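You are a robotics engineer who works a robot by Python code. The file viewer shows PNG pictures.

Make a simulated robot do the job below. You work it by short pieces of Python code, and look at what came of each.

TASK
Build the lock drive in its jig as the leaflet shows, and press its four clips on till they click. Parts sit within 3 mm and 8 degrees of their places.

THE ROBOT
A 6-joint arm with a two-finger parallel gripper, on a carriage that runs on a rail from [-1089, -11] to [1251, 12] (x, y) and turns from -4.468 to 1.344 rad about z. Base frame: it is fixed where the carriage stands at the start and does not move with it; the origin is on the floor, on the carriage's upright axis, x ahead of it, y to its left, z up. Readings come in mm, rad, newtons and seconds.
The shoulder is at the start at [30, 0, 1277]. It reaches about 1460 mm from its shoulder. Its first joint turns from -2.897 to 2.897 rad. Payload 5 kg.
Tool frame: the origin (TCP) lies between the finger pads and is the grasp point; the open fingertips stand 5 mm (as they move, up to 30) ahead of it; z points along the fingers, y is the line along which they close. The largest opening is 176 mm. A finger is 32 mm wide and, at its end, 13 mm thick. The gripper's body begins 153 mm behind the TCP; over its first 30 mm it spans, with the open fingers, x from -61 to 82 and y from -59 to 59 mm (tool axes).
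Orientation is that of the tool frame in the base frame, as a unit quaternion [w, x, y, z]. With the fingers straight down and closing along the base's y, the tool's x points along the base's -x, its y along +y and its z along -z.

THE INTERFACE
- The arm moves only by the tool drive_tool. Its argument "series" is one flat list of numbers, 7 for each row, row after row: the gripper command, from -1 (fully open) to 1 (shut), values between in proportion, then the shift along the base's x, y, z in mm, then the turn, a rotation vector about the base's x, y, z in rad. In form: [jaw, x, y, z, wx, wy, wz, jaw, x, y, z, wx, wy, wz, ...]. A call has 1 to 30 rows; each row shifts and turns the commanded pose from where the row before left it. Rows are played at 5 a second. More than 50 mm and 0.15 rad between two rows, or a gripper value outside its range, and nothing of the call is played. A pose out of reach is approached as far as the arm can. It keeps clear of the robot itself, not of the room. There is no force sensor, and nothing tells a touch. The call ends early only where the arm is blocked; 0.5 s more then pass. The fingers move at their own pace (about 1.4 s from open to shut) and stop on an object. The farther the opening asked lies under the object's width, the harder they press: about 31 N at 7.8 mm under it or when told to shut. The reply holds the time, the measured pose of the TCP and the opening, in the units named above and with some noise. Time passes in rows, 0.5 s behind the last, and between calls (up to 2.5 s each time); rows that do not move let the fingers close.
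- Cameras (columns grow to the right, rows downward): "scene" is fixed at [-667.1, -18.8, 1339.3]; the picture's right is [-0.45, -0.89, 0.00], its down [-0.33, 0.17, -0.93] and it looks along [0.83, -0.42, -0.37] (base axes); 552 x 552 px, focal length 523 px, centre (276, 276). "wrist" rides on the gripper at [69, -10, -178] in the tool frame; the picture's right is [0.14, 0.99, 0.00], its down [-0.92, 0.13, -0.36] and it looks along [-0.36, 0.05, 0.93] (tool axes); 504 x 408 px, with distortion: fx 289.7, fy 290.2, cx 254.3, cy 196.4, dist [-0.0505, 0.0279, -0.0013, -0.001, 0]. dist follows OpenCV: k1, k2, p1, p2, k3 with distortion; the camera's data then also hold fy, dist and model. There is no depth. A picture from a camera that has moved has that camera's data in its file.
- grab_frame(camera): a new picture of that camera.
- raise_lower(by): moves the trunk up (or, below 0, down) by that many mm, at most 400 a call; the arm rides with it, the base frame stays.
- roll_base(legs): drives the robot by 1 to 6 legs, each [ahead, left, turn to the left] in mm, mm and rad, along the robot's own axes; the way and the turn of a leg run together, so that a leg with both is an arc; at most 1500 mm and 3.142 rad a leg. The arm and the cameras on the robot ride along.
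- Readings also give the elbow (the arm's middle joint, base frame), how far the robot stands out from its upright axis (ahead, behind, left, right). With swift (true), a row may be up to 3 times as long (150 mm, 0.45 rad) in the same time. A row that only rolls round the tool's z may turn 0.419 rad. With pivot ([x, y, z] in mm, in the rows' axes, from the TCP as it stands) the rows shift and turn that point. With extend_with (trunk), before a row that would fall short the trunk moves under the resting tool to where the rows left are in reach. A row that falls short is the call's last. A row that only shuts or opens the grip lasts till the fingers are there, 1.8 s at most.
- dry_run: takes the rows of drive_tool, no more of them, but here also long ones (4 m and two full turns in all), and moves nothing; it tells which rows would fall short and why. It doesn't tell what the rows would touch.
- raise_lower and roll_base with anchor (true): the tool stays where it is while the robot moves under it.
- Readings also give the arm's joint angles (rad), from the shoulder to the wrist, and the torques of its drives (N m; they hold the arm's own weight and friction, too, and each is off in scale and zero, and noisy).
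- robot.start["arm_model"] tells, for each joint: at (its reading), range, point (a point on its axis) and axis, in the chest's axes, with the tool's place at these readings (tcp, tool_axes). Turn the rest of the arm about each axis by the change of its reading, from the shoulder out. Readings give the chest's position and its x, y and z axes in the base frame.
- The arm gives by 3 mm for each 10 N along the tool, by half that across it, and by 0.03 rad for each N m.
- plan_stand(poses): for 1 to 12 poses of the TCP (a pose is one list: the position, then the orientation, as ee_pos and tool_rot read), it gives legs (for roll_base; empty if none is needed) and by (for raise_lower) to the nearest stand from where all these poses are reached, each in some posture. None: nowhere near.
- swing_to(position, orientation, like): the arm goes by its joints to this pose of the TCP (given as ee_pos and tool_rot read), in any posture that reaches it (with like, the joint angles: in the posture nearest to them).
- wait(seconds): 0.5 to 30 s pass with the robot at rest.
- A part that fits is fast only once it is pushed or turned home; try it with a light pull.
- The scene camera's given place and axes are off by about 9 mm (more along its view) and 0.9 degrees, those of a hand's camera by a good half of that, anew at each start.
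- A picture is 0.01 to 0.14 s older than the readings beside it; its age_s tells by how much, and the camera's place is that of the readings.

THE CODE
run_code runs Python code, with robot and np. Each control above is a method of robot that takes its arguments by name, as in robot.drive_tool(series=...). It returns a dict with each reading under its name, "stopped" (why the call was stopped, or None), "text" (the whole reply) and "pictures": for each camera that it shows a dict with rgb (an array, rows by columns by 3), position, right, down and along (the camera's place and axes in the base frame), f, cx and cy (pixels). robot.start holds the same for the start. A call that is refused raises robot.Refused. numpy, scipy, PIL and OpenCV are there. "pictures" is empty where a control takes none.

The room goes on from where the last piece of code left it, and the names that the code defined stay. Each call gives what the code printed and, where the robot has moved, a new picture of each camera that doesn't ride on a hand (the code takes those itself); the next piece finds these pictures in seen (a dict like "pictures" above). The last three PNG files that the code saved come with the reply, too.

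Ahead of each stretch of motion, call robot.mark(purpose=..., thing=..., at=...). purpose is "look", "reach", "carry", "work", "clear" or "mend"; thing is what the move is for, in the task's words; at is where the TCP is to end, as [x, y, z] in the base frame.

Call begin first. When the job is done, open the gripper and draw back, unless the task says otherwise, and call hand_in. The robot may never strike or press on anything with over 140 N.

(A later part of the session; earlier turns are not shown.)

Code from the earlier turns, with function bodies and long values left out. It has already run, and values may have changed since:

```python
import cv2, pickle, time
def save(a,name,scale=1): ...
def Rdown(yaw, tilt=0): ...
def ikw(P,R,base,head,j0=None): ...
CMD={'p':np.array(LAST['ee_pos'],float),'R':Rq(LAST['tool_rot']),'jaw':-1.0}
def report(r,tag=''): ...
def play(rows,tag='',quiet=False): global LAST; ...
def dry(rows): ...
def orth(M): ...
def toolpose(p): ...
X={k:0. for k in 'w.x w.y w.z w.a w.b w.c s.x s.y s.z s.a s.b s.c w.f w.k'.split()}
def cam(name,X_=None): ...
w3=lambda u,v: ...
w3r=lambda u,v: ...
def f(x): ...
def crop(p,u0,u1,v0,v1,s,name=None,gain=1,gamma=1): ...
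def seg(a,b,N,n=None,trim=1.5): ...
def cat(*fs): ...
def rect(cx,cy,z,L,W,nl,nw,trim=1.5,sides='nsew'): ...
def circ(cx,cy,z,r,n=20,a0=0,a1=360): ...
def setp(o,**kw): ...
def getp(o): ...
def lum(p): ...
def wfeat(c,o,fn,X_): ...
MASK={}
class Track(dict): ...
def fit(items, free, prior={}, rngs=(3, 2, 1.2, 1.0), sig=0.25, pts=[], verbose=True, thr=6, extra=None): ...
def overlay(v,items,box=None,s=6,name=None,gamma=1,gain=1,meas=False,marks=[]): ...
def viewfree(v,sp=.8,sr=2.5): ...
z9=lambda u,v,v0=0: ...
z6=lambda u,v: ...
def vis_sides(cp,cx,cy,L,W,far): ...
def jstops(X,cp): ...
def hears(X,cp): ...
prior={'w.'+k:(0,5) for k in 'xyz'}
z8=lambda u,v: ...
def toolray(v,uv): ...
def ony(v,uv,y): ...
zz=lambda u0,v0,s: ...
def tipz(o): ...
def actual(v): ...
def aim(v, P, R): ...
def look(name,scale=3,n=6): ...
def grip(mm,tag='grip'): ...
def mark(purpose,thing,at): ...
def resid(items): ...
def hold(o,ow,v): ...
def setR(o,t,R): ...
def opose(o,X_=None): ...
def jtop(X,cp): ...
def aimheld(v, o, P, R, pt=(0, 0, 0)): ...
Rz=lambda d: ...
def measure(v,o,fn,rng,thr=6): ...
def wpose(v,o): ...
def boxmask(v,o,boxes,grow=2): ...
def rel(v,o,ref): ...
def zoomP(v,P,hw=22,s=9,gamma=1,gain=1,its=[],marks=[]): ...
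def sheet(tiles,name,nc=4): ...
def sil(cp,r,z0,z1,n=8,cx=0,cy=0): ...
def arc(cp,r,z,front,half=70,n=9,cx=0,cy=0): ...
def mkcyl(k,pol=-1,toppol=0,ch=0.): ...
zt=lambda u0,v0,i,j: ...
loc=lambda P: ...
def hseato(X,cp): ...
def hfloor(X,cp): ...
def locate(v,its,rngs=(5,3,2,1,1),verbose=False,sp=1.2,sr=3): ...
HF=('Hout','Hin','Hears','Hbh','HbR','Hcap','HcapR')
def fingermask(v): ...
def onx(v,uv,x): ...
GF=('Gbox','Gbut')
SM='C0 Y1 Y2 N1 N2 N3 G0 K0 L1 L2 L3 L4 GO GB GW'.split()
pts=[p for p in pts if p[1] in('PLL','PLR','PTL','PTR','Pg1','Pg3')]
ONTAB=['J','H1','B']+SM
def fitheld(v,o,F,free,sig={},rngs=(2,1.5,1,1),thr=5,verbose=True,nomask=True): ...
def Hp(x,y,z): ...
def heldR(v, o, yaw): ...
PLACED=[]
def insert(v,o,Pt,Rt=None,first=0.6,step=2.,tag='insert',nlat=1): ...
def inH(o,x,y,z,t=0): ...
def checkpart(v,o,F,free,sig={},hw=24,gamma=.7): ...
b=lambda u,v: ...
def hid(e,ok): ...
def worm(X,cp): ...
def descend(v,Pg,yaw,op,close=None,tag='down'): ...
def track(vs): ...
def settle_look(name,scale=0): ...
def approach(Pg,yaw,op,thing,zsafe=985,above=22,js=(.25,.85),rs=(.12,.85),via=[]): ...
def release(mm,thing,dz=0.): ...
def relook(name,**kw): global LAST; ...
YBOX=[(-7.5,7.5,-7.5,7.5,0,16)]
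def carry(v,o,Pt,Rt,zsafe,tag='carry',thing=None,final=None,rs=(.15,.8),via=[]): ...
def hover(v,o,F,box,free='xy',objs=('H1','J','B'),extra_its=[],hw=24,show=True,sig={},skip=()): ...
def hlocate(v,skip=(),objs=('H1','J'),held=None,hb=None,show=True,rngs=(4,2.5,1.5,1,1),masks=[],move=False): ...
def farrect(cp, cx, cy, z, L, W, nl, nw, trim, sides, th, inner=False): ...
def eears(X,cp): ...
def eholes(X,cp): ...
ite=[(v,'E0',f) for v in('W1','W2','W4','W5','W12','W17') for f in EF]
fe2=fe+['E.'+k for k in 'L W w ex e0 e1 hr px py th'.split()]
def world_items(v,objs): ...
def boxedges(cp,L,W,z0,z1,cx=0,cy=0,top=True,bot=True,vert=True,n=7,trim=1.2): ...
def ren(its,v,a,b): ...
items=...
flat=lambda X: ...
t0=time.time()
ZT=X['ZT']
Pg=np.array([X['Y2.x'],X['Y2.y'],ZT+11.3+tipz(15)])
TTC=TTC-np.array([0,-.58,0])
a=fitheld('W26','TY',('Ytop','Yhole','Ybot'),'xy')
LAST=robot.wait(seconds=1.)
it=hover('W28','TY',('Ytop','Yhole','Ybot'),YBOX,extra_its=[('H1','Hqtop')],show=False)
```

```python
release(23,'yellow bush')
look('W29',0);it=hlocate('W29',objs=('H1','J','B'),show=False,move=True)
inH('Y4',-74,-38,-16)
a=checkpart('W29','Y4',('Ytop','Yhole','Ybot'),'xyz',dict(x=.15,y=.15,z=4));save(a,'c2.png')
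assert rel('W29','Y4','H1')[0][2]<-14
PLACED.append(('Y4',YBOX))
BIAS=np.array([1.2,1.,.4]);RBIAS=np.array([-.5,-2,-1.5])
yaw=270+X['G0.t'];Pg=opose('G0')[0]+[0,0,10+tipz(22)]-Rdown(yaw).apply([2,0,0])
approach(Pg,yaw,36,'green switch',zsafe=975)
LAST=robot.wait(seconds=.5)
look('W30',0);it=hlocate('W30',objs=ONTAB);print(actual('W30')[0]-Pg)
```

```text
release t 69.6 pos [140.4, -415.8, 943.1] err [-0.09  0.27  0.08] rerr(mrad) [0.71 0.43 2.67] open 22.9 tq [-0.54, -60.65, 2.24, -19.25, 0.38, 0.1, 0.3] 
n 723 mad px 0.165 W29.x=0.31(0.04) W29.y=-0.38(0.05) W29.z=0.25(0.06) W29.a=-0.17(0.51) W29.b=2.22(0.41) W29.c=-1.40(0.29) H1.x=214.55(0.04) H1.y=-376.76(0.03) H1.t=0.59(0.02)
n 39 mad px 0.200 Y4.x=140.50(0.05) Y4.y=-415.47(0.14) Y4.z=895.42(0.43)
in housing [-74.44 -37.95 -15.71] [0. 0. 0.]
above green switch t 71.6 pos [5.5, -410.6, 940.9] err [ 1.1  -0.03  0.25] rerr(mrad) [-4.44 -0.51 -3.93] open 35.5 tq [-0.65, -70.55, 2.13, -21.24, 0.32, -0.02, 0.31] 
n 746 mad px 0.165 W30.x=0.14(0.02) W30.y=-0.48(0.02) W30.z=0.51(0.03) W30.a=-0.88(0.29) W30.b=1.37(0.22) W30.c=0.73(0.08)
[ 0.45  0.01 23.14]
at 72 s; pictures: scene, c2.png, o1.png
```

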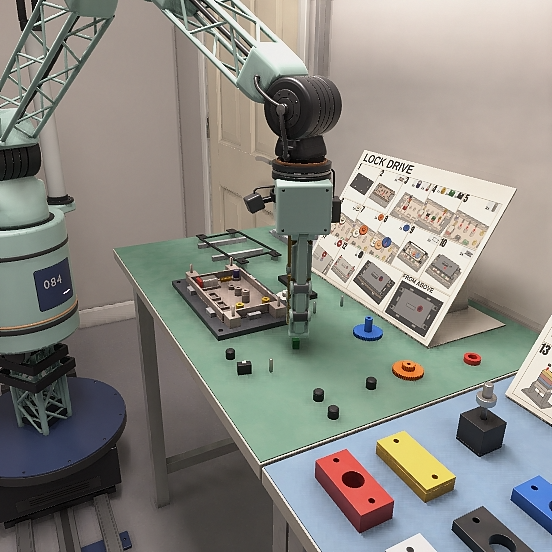

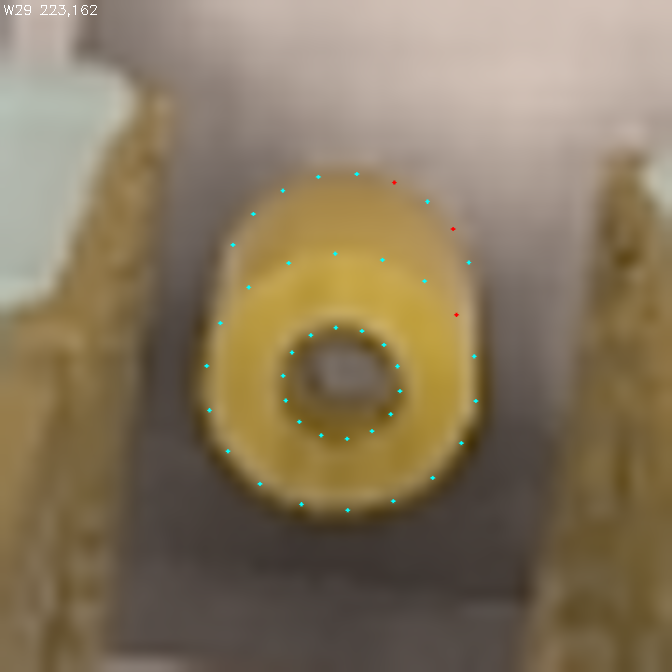

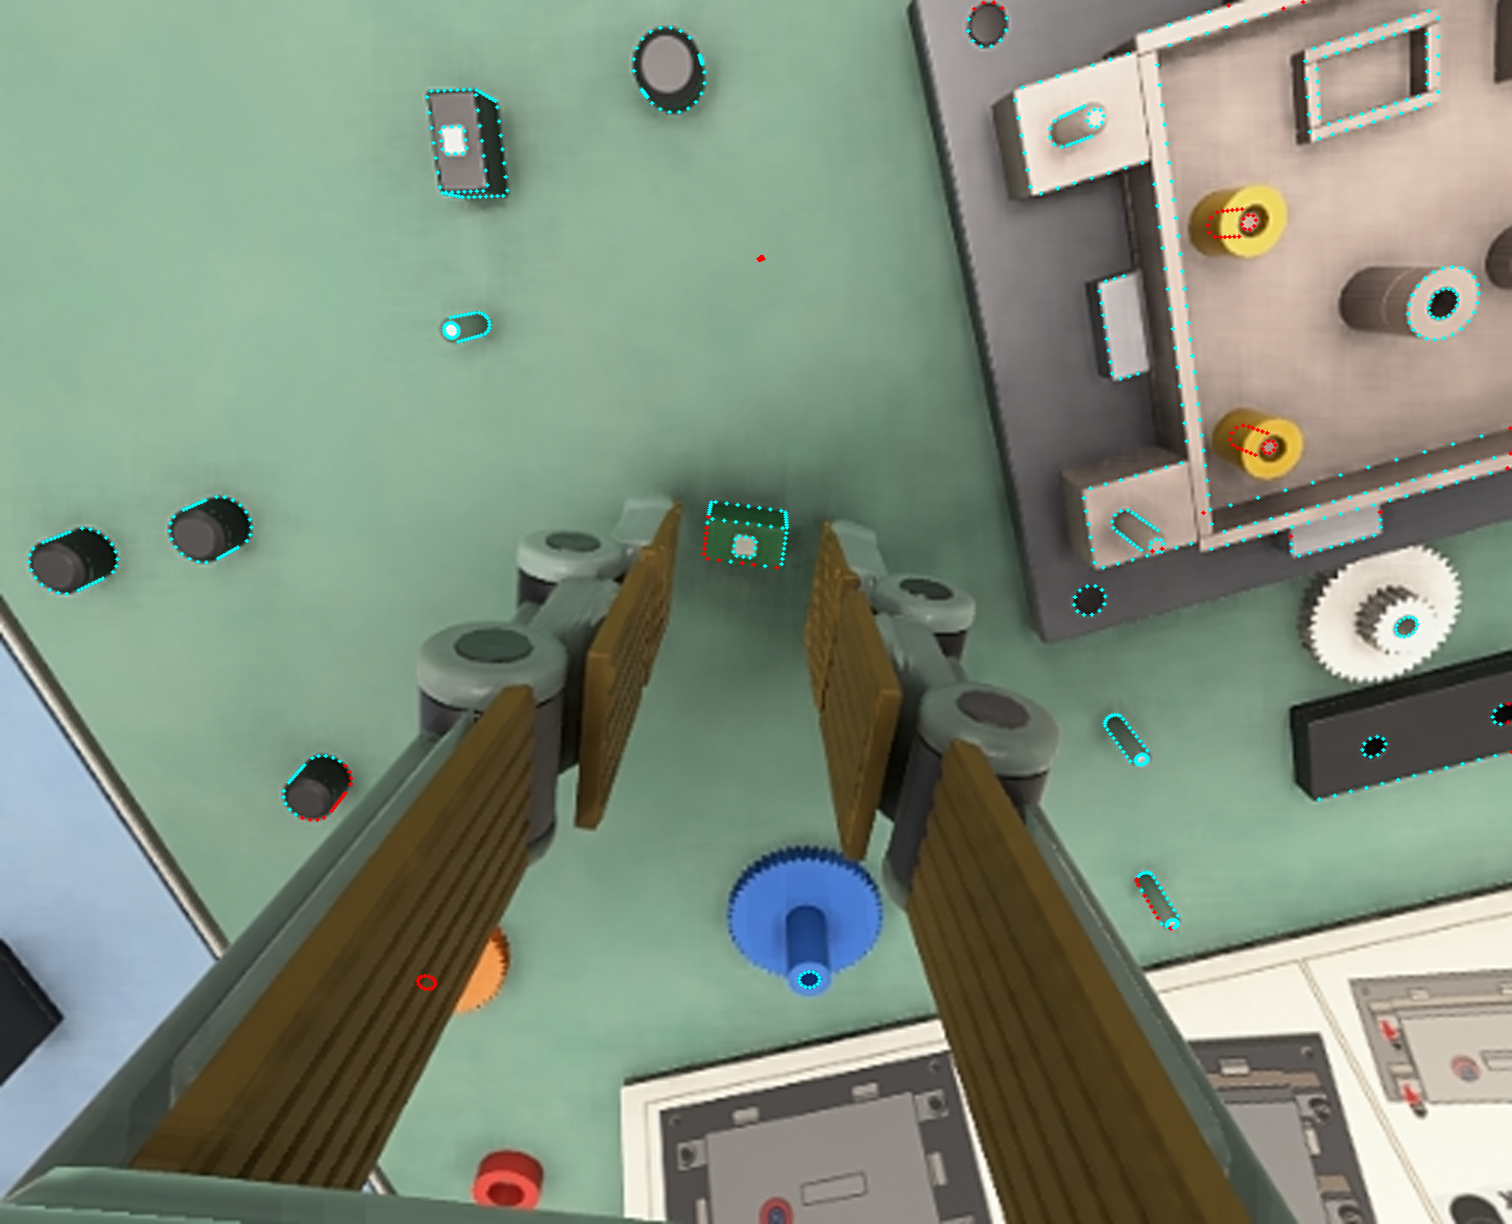

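```python
GBOX=[(-11,11,-6,6,0,20)]
def grasped(v,o0,o,F,Pg,free='xy',op=None):
    look(v,0)
    if o0 in ONTAB: ONTAB.remove(o0)
    it=hlocate(v,objs=ONTAB,show=False);print('grasp err',actual(v)[0]-Pg)
    hold(o,o0,v);print(getp(o));X[o+'.y']=0
    a=fitheld(v,o,F,free);save(a,'c2.png')
    if op is not None: assert abs(LAST['opening']-op)<1.8,LAST['opening']
descend('W30',Pg,yaw,32,close=13)
grasped('W31','G0','TG',GF,Pg,'xyt',21.8)
carry('W31','TG',Hp(-40,38,-6.5),Rz(X['H1.t']),942,thing='green switch',final=-9)
LAST=robot.wait(seconds=.5)
it=hover('W32','TG',GF,GBOX,'xyt',extra_its=[('H1','Hseat')],hw=28)
```

```text
down t 74.3 pos [2.9, -408.6, 915.9] err [-1.05  1.98 -1.61] rerr(mrad) [ 5.66 -2.1  -2.97] open 21.8 tq [-0.83, -70.03, 1.67, -21.5, 0.36, 0.12, 0.29] 
n 598 mad px 0.168 W31.x=0.21(0.02) W31.y=-0.37(0.01) W31.z=0.74(0.02) W31.a=-2.01(0.27) W31.b=0.36(0.23) W31.c=-0.40(0.08)
grasp err [-0.79  0.39 -1.9 ]
{'x': np.float64(1.68), 'y': np.float64(1.03), 'z': np.float64(37.54), 'a': np.float64(-0.21), 'b': np.float64(0.43), 't': np.float64(-90.18)}
n 54 mad px 0.254 TG.x=1.90(0.07) TG.y=-0.08(0.06) TG.t=-89.43(0.71)
carry t 76.8 pos [172.0, -339.7, 943.0] err [-1.18  2.65  1.25] rerr(mrad) [ 1.87 -7.1  -4.67] open 21.8 tq [-1.0, -55.29, 1.74, -17.78, 0.29, 0.01, 0.27] 
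n 53 mad px 0.251 TG.x=1.91(0.06) TG.y=-0.17(0.05) TG.t=-88.42(0.55)
n 524 mad px 0.150 W32.x=0.05(0.04) W32.y=0.11(0.02) W32.z=-0.50(0.06) W32.a=0.08(0.34) W32.b=1.64(0.53) W32.c=0.12(0.21)
in housing [-40.81  40.3   -5.85] [ 0.17 -0.16  0.7 ]
W32 [ 173. -342.  942.] vision [0.35 3.17 1.04] [ 2.5  -4.66 -6.93] | ee [-1.18  2.65  1.35] cam [0.3  3.06 1.55] tq [-0.7, -55.22, 1.86, -18.37]
at 77 s; pictures: scene, c2.png, o1.png, c1.png
```

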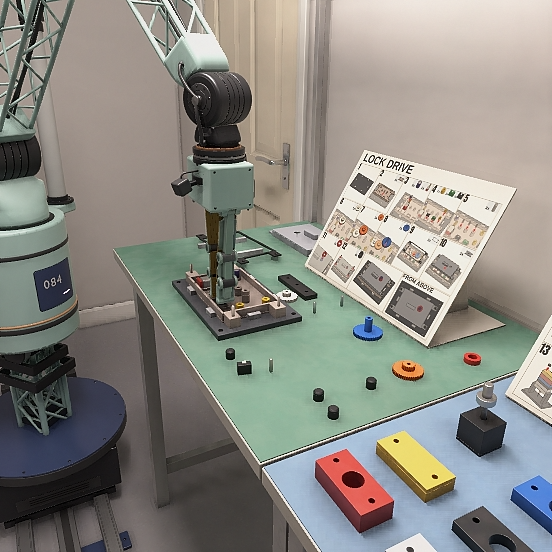

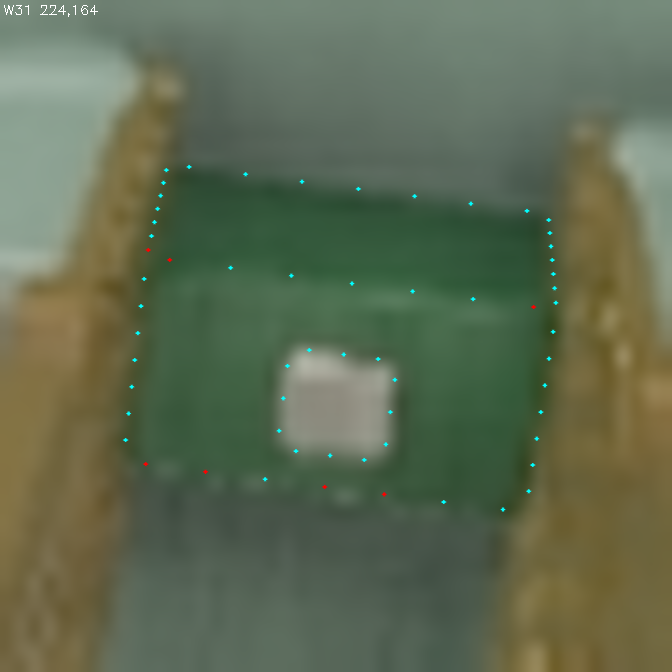

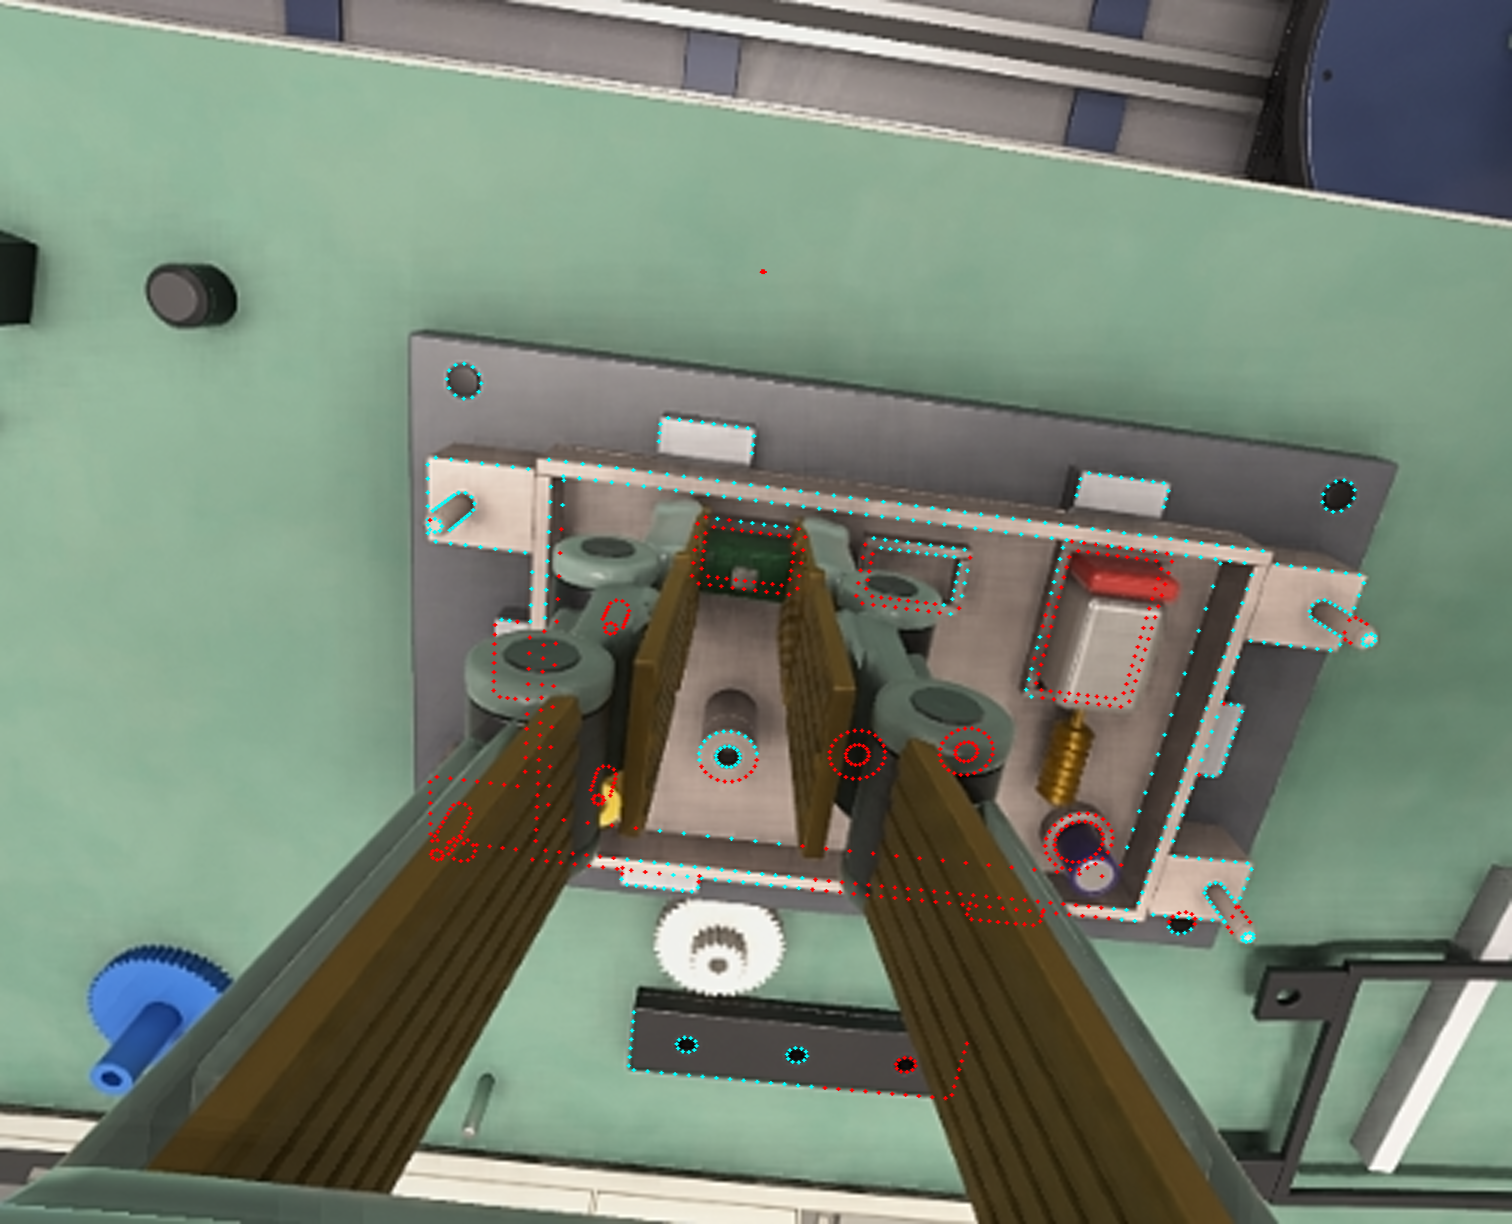

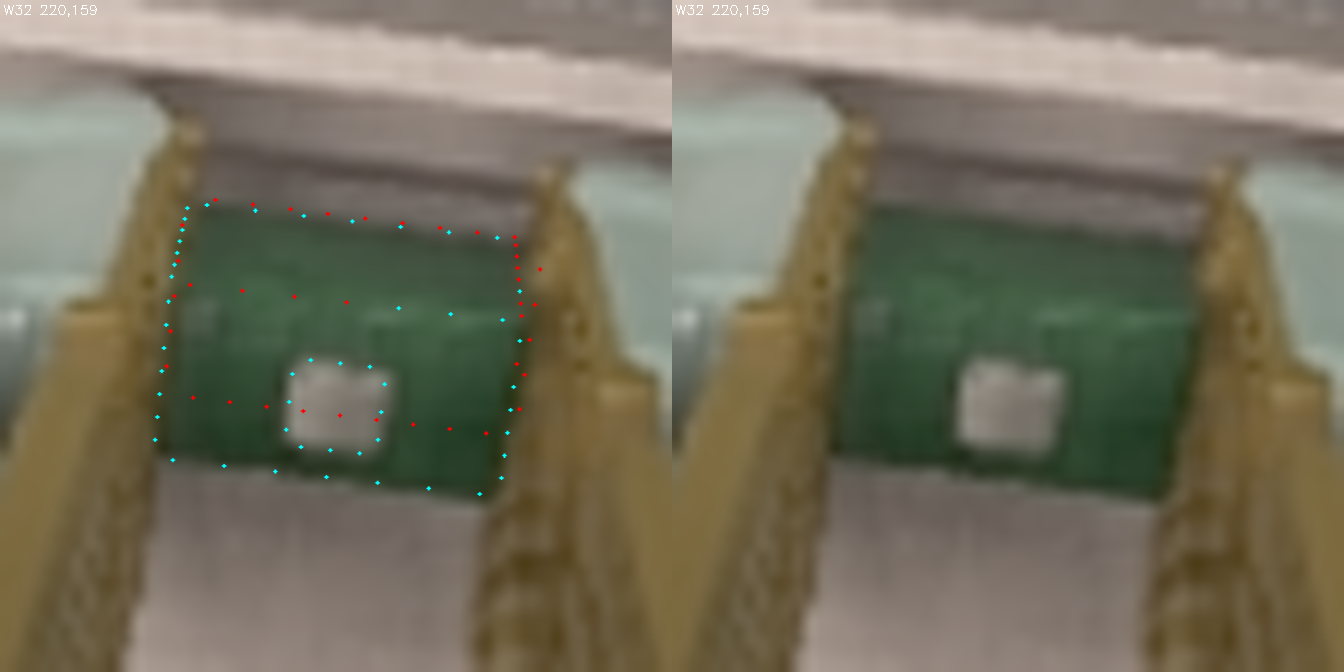

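```python
X['TG.t']=-90
insert('W32','TG',Hp(-40,37.9,-16.0),Rz(X['H1.t']),first=1.2,step=2,nlat=2)
it=hover('W33','TG',GF,GBOX,'xy',extra_its=[('H1','Hseat')],hw=28,show=False)
```

```text
shift [  0.97  -2.27 -10.14] turn [-3.02  2.65 15.37]
insert t 78.8 pos [174.6, -343.8, 938.1] err [0.45 0.82 6.5 ] rerr(mrad) [ 2.14 -6.98 -5.87] open 21.8 tq [-2.48, -42.64, 1.97, -14.58, 1.04, -1.71, 0.27] 
n 54 mad px 0.256 TG.x=1.81(0.06) TG.y=-0.09(0.05)
n 537 mad px 0.152 W33.x=0.48(0.04) W33.y=-0.62(0.02) W33.z=-0.13(0.06) W33.a=0.08(0.32) W33.b=2.07(0.51) W33.c=0.25(0.20)
in housing [-38.52  36.44  -9.71] [-0.08 -0.01 -0.  ]
W33 [ 174. -345.  932.] vision [1.76 1.87 7.34] [ 1.1  -4.76 -6.94] | ee [0.45 0.82 6.5 ] cam [1.28 2.48 7.47] tq [-2.48, -42.64, 1.97, -14.58]
at 79 s; pictures: scene, c1.png
```

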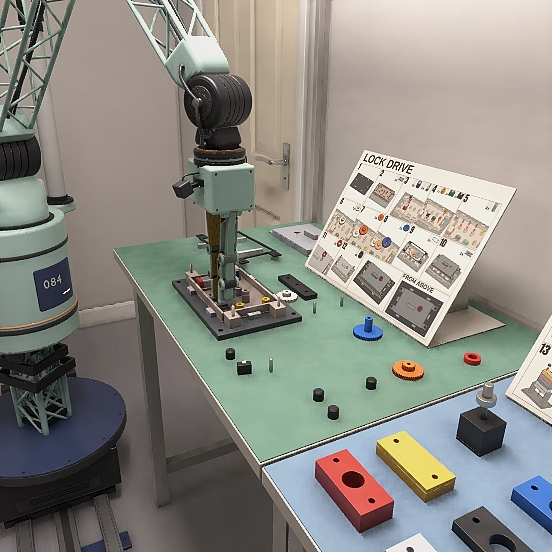

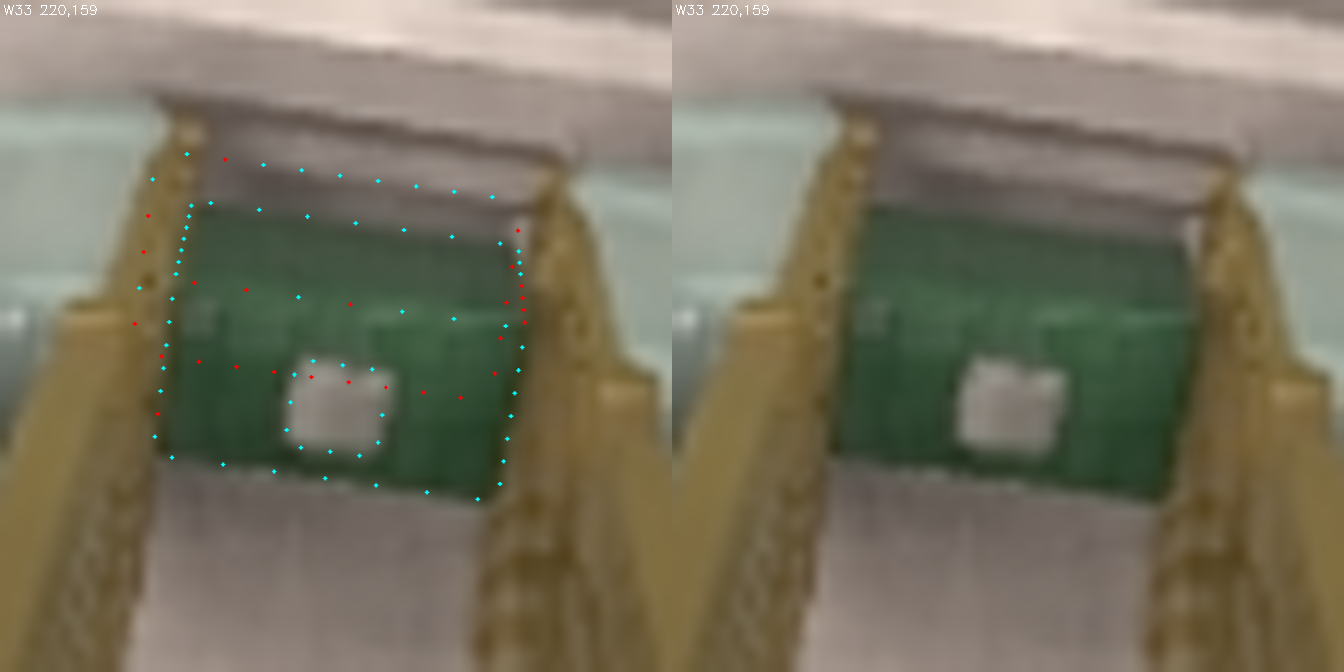

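```python
mark('mend','green switch',CMD['p']+[-1,1,0])
j=CMD['jaw']
play([[j,0,0,4,0,0,0],[j,0,0,3.3,0,0,0],[j,-.5,.5,0,0,0,0],[j,-.5,.5,0,0,0,0],[j,0,0,0,0,0,0]],'shift')
it=hover('W34','TG',GF,GBOX,'xy',extra_its=[('H1','Hseat')],hw=28,show=False)
```

```text
shift t 79.9 pos [173.8, -343.0, 938.7] err [ 0.65  0.62 -0.2 ] rerr(mrad) [-6.37 -4.22 -5.83] open 21.8 tq [-1.24, -54.82, 2.11, -17.89, 0.26, 0.14, 0.29] 
n 53 mad px 0.248 TG.x=1.73(0.06) TG.y=-0.10(0.05)
n 535 mad px 0.164 W34.x=0.08(0.04) W34.y=0.72(0.02) W34.z=0.15(0.06) W34.a=0.39(0.33) W34.b=0.83(0.52) W34.c=-0.05(0.21)
in housing [-39.36  37.13  -8.53] [-0.35  0.1  -0.04]
W34 [ 173. -344.  939.] vision [1.98 1.81 1.23] [-3.61 -2.95 -7.68] | ee [ 0.65  0.62 -0.2 ] cam [1.9  1.09 1.08] tq [-1.24, -54.82, 2.11, -17.89]
at 80 s; pictures: scene, c1.png
```

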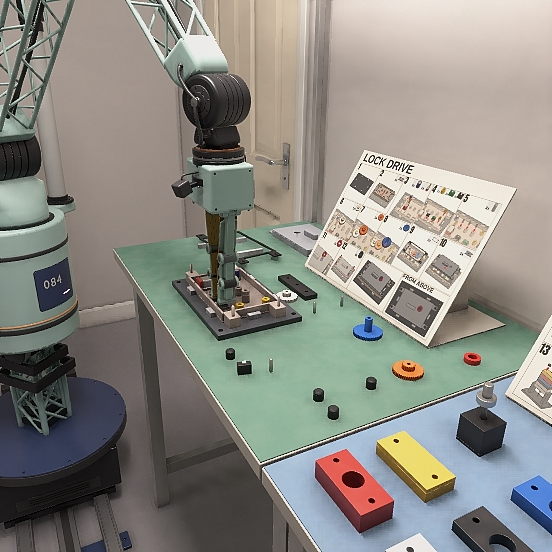

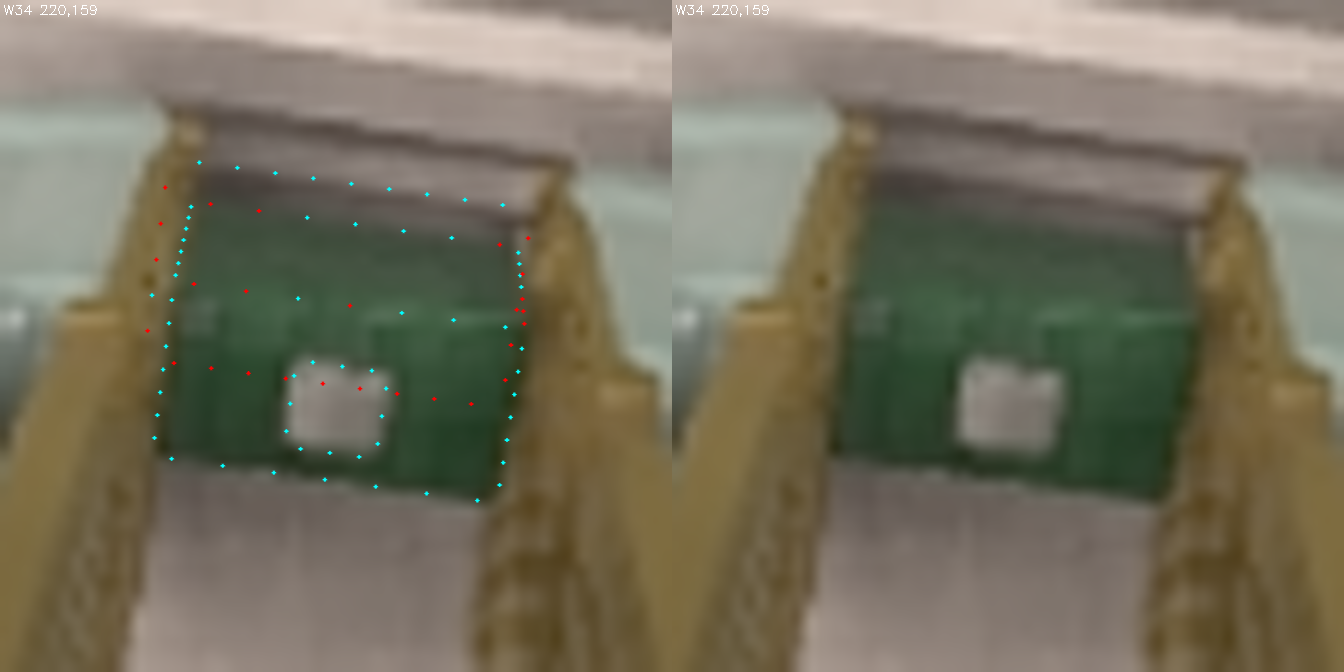

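```python
mark('carry','green switch',CMD['p']+[-.6,.9,-7])
insert('W34','TG',Hp(-40.05,38.0,-15.6),first=0,step=1.8,nlat=2)
it=hover('W35','TG',GF,GBOX,'xy',extra_its=[('H1','Hseat')],hw=28,show=False)
```

```text
shift [-0.7   0.87 -7.07] turn [ 0.  0. -0.]
insert t 81.3 pos [174.7, -341.7, 933.3] err [2.26 1.05 1.47] rerr(mrad) [-3.54 -4.2  -5.84] open 21.8 tq [-1.16, -53.6, 2.04, -16.59, 0.27, -0.22, 0.29] 
n 58 mad px 0.283 TG.x=1.70(0.06) TG.y=-0.11(0.05)
n 512 mad px 0.155 W35.x=-0.42(0.04) W35.y=0.52(0.02) W35.z=0.57(0.06) W35.a=0.48(0.32) W35.b=1.89(0.50) W35.c=0.30(0.21)
in housing [-40.09  37.71 -15.68] [-0.27  0.08 -0.02]
W35 [ 172. -343.  932.] vision [1.95 1.49 1.14] [-2.12 -3.39 -7.31] | ee [2.26 1.05 1.47] cam [2.37 0.97 0.58] tq [-1.16, -53.6, 2.04, -16.59]
at 81 s; pictures: scene, c1.png
```

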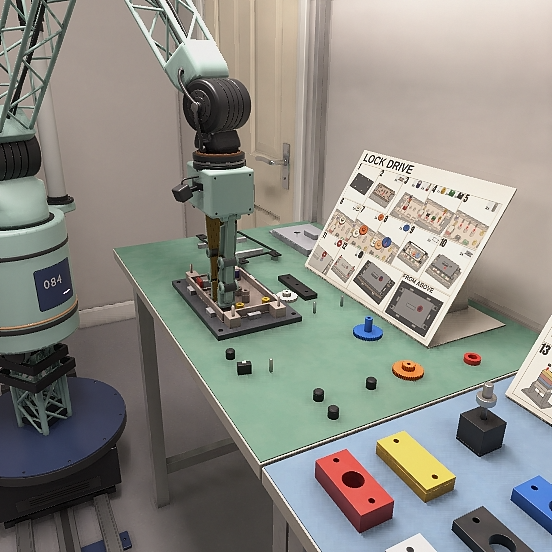

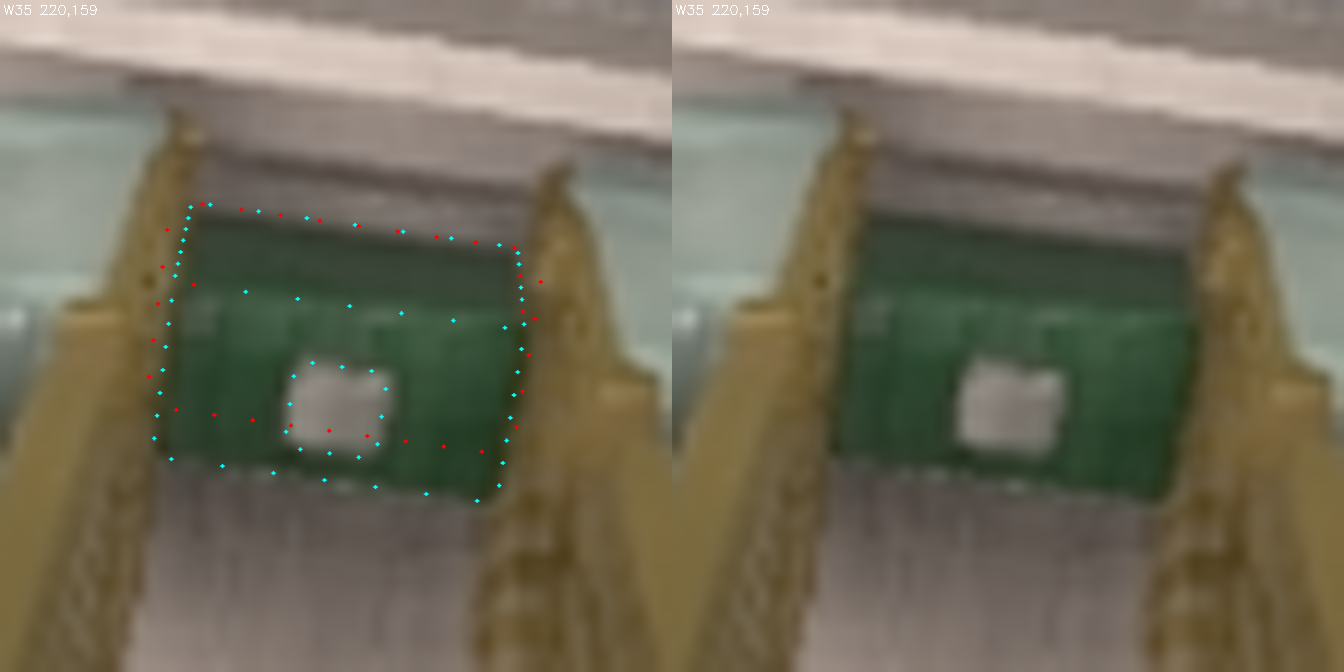

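```python
release(26.5,'green switch')
inH('G1',-40,37.8,-15.7);PLACED.append(('G1',GBOX))
BIAS=np.array([1.7,1.3,.5]);RBIAS=np.array([-.5,-3,-3])
yaw=270+X['K0.t'];Pg=opose('K0')[0]+[0,0,9.5+tipz(22)]-Rdown(yaw).apply([3.5,0,0])
print(ikw(Pg,Rdown(yaw),(870,10,1107),-2.429,[0,.8,0,1.4,0,.9,-2.5]))
approach(Pg,yaw,32,'black switch',zsafe=978)
LAST=robot.wait(seconds=.5)
look('W36',0);it=hlocate('W36',objs=ONTAB);print(actual('W36')[0]-Pg);track(['W36'])
```

```text
release t 82.1 pos [174.2, -341.6, 930.7] err [ 1.76  1.15 -1.13] rerr(mrad) [-0.68 -4.19 -0.2 ] open 27.1 tq [-0.53, -55.36, 2.01, -17.31, 0.44, -0.05, 0.23] 
(array([ 0.4 ,  0.85,  0.  ,  1.37,  0.  ,  0.92, -2.58]), np.float64(2.8299546232981033e-13))
above black switch t 85.9 pos [-29.3, -296.6, 940.8] err [-0.52  0.72  0.63] rerr(mrad) [ 3.73 -2.47 -2.31] open 32.1 tq [-0.94, -69.3, 1.64, -21.3, 0.28, 0.05, 0.3] 
n 369 mad px 0.207 W36.x=0.48(0.05) W36.y=-0.23(0.03) W36.z=0.69(0.07) W36.a=-1.62(0.40) W36.b=-0.82(0.42) W36.c=-0.73(0.17)
[-1.27  0.78 22.08]
W36 [ -29. -297.  940.] vision [0.43 2.08 0.58] [ 2.34 -2.12 -3.82] | ee [-0.52  0.72  0.83] cam [-0.05  2.31 -0.11] tq [-0.71, -69.14, 2.07, -21.0]
at 86 s; pictures: scene, o1.png
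```

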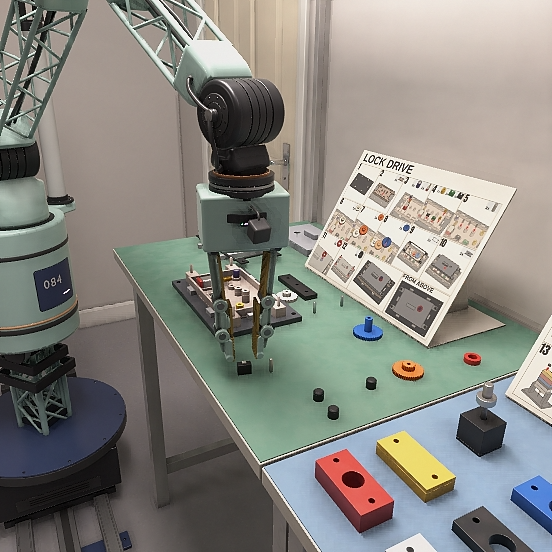

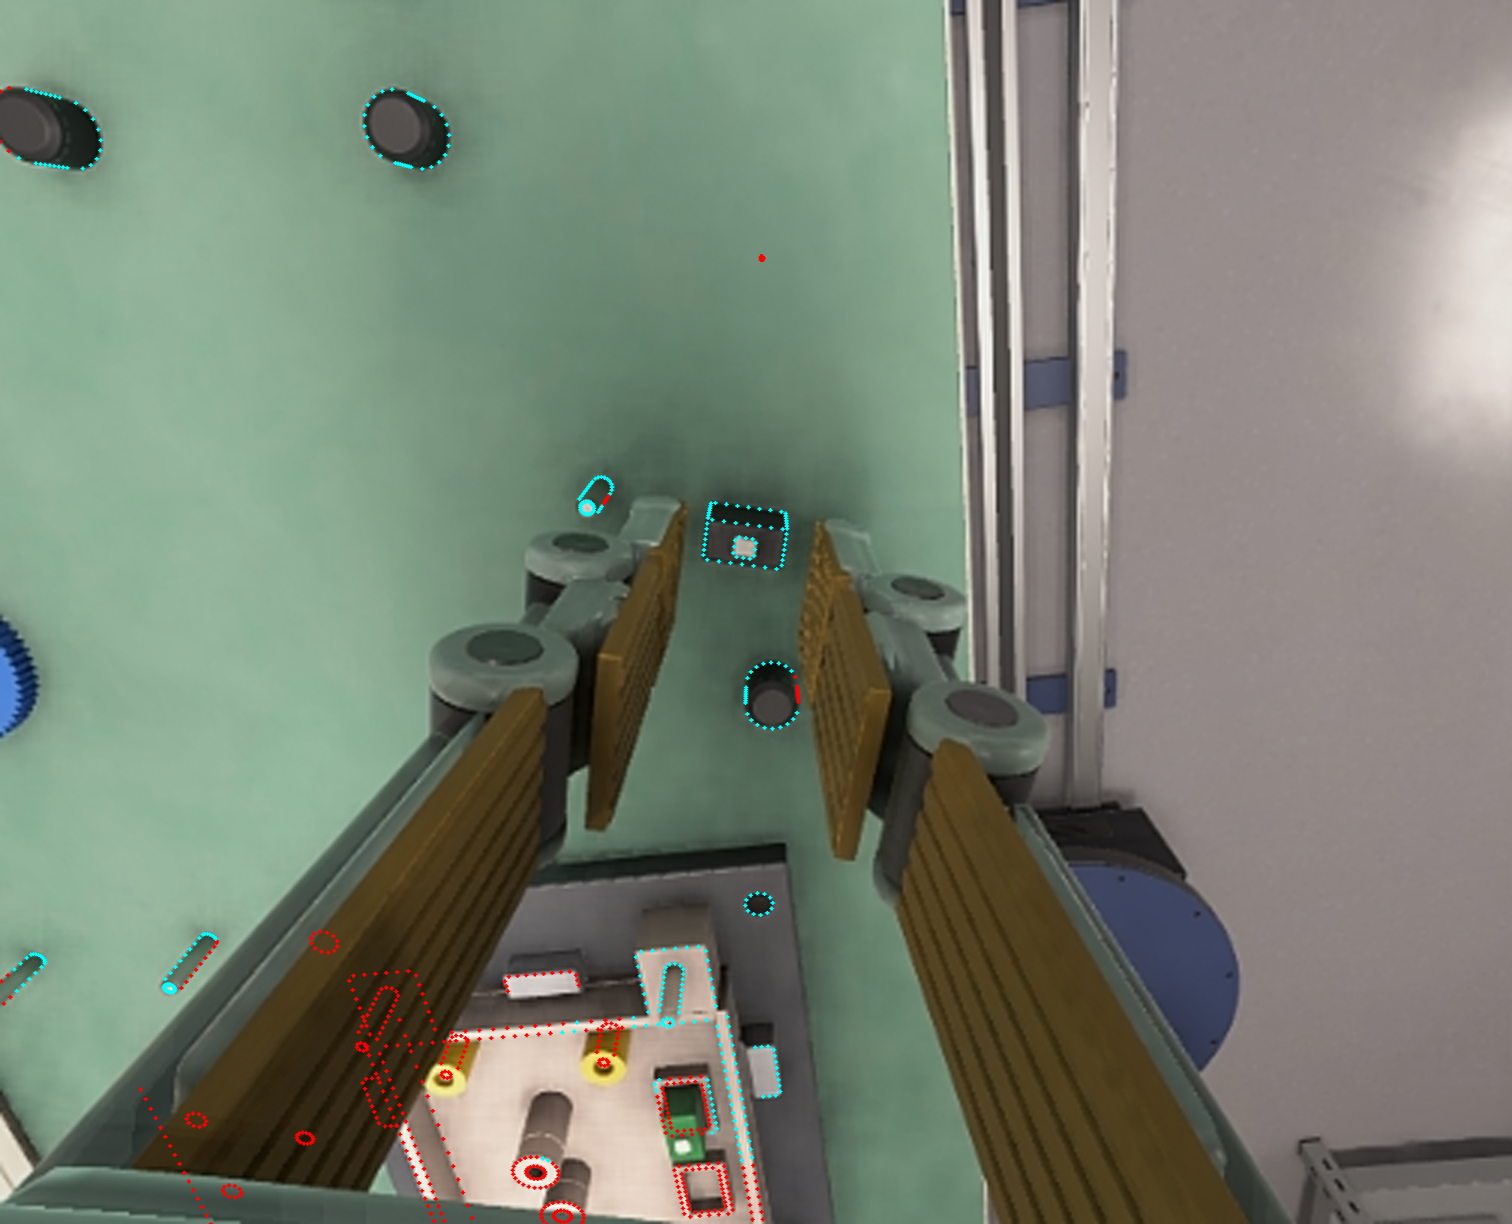

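```python
descend('W36',Pg+[0,0,.5],yaw,31,close=13)
grasped('W37','K0','TK',GF,Pg,'xy',21.8);print(getp('TK'))
X['TK.t']=90*round(X['TK.t']/90)
Rk=heldR('W37','TK',270+X['H1.t']);print(Rk.as_rotvec(degrees=True))
carry('W37','TK',Hp(5,38,-6.5),Rk,944,thing='black switch',final=-9)
LAST=robot.wait(seconds=.5)
it=hover('W38','TK',GF,GBOX,'xy',extra_its=[('H1','Hseat')],hw=28,show=False)
```

```text
down t 88.1 pos [-26.1, -295.4, 917.5] err [ 1.41  2.7  -1.09] rerr(mrad) [ 4.09 -4.34  2.06] open 21.9 tq [-0.72, -69.45, 1.62, -20.87, 0.41, 0.03, 0.27] 
n 240 mad px 0.207 W37.x=0.49(0.05) W37.y=0.37(0.03) W37.z=-0.31(0.07) W37.a=-0.44(0.46) W37.b=0.09(0.45) W37.c=-0.13(0.22)
grasp err [ 1.63  0.5  -0.82]
{'x': np.float64(5.04), 'y': np.float64(-1.0), 'z': np.float64(38.09), 'a': np.float64(0.21), 'b': np.float64(-0.1), 't': np.float64(-90.29)}
n 61 mad px 0.316 TK.x=5.15(0.05) TK.y=-0.11(0.04)
{'x': np.float64(5.15), 'y': np.float64(-0.11), 'z': np.float64(38.09), 'a': np.float64(0.21), 'b': np.float64(-0.1), 't': np.float64(-90.29)}
[0.   0.   0.59]
carry t 92.3 pos [217.2, -344.3, 940.1] err [-0.28  0.79 -2.13] rerr(mrad) [-0.18 -6.32 -1.95] open 21.9 tq [-0.99, -53.58, 2.09, -16.88, 0.37, -0.08, 0.28] 
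n 57 mad px 0.310 TK.x=5.46(0.05) TK.y=-0.15(0.04)
n 530 mad px 0.158 W38.x=0.68(0.05) W38.y=-0.63(0.02) W38.z=0.26(0.04) W38.a=0.30(0.32) W38.b=-1.62(0.55) W38.c=0.06(0.22)
in housing [ 4.5  39.38 -8.34] [ 0.07 -0.24  0.03]
W38 [ 217. -345.  942.] vision [ 1.07  2.33 -1.34] [ 0.69 -7.11 -2.51] | ee [-0.18  0.79 -1.83] cam [ 0.39  2.96 -1.6 ] tq [-0.58, -52.51, 1.97, -17.17]
at 93 s; pictures: scene, c2.png, c1.png
```

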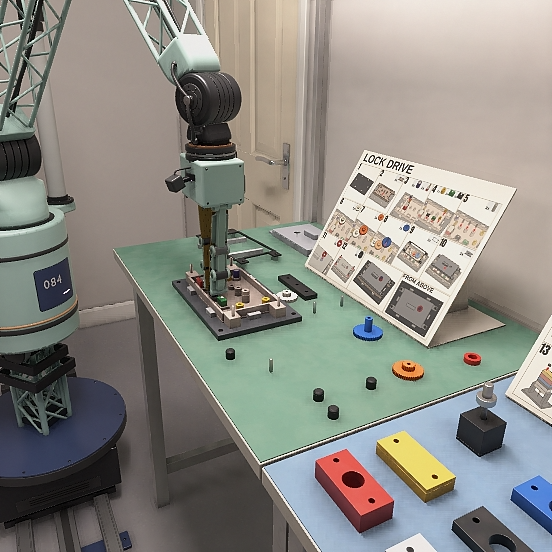

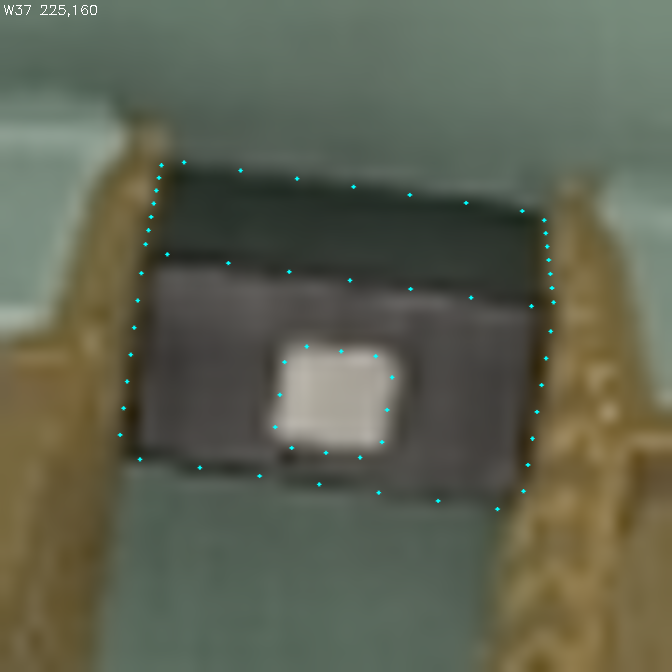

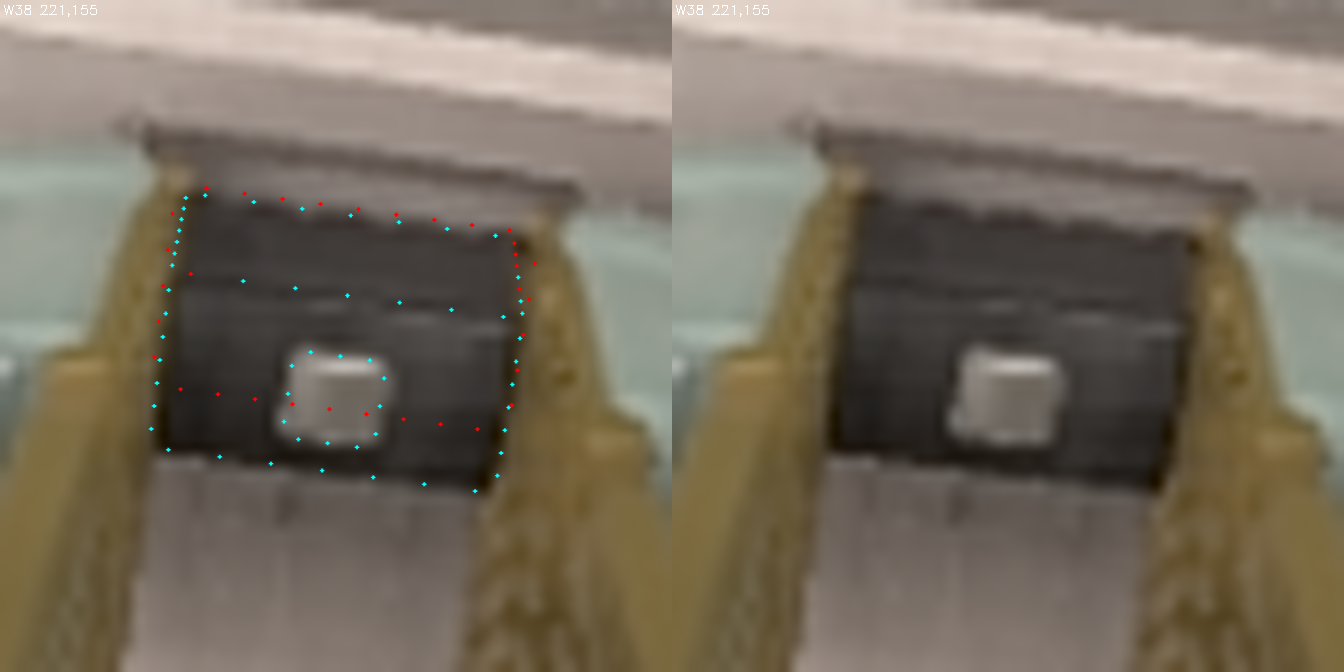

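```python
def align(v,o,F,box,txy,tol=.45,gain=.8,dz=0.,free='xy',maxit=3,**kw):
    # small level shifts till the held thing stands over txy (housing frame); gives the name of the last view
    n=int(v[1:])
    for i in range(maxit):
        p=rel(v,o,'H1')[0];e=np.array(txy)-p[:2]
        if np.linalg.norm(e)<tol: break
        d=opose('H1')[1]@np.r_[e,0]*(gain if i==0 else 1.);j=CMD['jaw'];z=dz if i==0 else 0
        play([[j,d[0]/2,d[1]/2,z/2,0,0,0]]*2+[[j,0,0,0,0,0,0]],'align')
        n+=1;v='W%d'%n;hover(v,o,F,box,free,show=False,**kw)
    return v
v=align('W38','TK',GF,GBOX,(5,38),tol=.55,gain=.75,extra_its=[('H1','Hseat')],hw=28)
assert np.linalg.norm(rel(v,'TK','H1')[0][:2]-[5,38])<.6
insert(v,'TK',Hp(5,38,-15.7),first=1,step=1.8)
it=hover('W42','TK',GF,GBOX,'xy',extra_its=[('H1','Hseat')],hw=28,show=False)
```

```text
align t 93.4 pos [217.1, -345.0, 941.0] err [-0.76  1.13 -1.23] rerr(mrad) [ 1.24 -7.73 -1.95] open 21.9 tq [-0.69, -52.3, 1.87, -17.33, 0.54, 0.13, 0.2] 
n 58 mad px 0.252 TK.x=5.32(0.05) TK.y=-0.14(0.04)
n 542 mad px 0.147 W39.x=-0.42(0.05) W39.y=-0.78(0.02) W39.z=0.13(0.04) W39.a=-0.13(0.32) W39.b=0.79(0.55) W39.c=-1.52(0.22)
in housing [ 4.95 37.8  -7.41] [ 0.1  -0.17  0.01]
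W39 [ 218. -346.  942.] vision [ 1.19  1.91 -0.42] [ 1.23 -5.95 -2.89] | ee [-0.76  1.13 -1.23] cam [ 1.6   2.68 -0.55] tq [-0.69, -52.3, 1.87, -17.33]
shift [ 0.05  0.2  -8.29] turn [-0.  0. -0.]
insert t 95.0 pos [219.1, -345.4, 933.4] err [ 1.19  0.53 -0.53] rerr(mrad) [-0.18 -6.32 -1.95] open 21.9 tq [-1.06, -52.84, 1.99, -16.95, 0.35, 0.12, 0.29] 
n 59 mad px 0.245 TK.x=5.41(0.05) TK.y=-0.09(0.04)
n 528 mad px 0.192 W42.x=-0.92(0.05) W42.y=-0.34(0.02) W42.z=0.32(0.04) W42.a=1.03(0.32) W42.b=-2.48(0.57) W42.c=-0.47(0.23)
in housing [  5.46  37.65 -15.  ] [ 0.05 -0.31  0.08]
W42 [ 218. -346.  934.] vision [1.52 1.49 0.29] [ 0.43 -8.46 -1.63] | ee [ 1.19  0.53 -0.53] cam [ 2.44  1.84 -0.04] tq [-1.06, -52.84, 1.99, -16.95]
at 95 s; pictures: scene, c1.png
```

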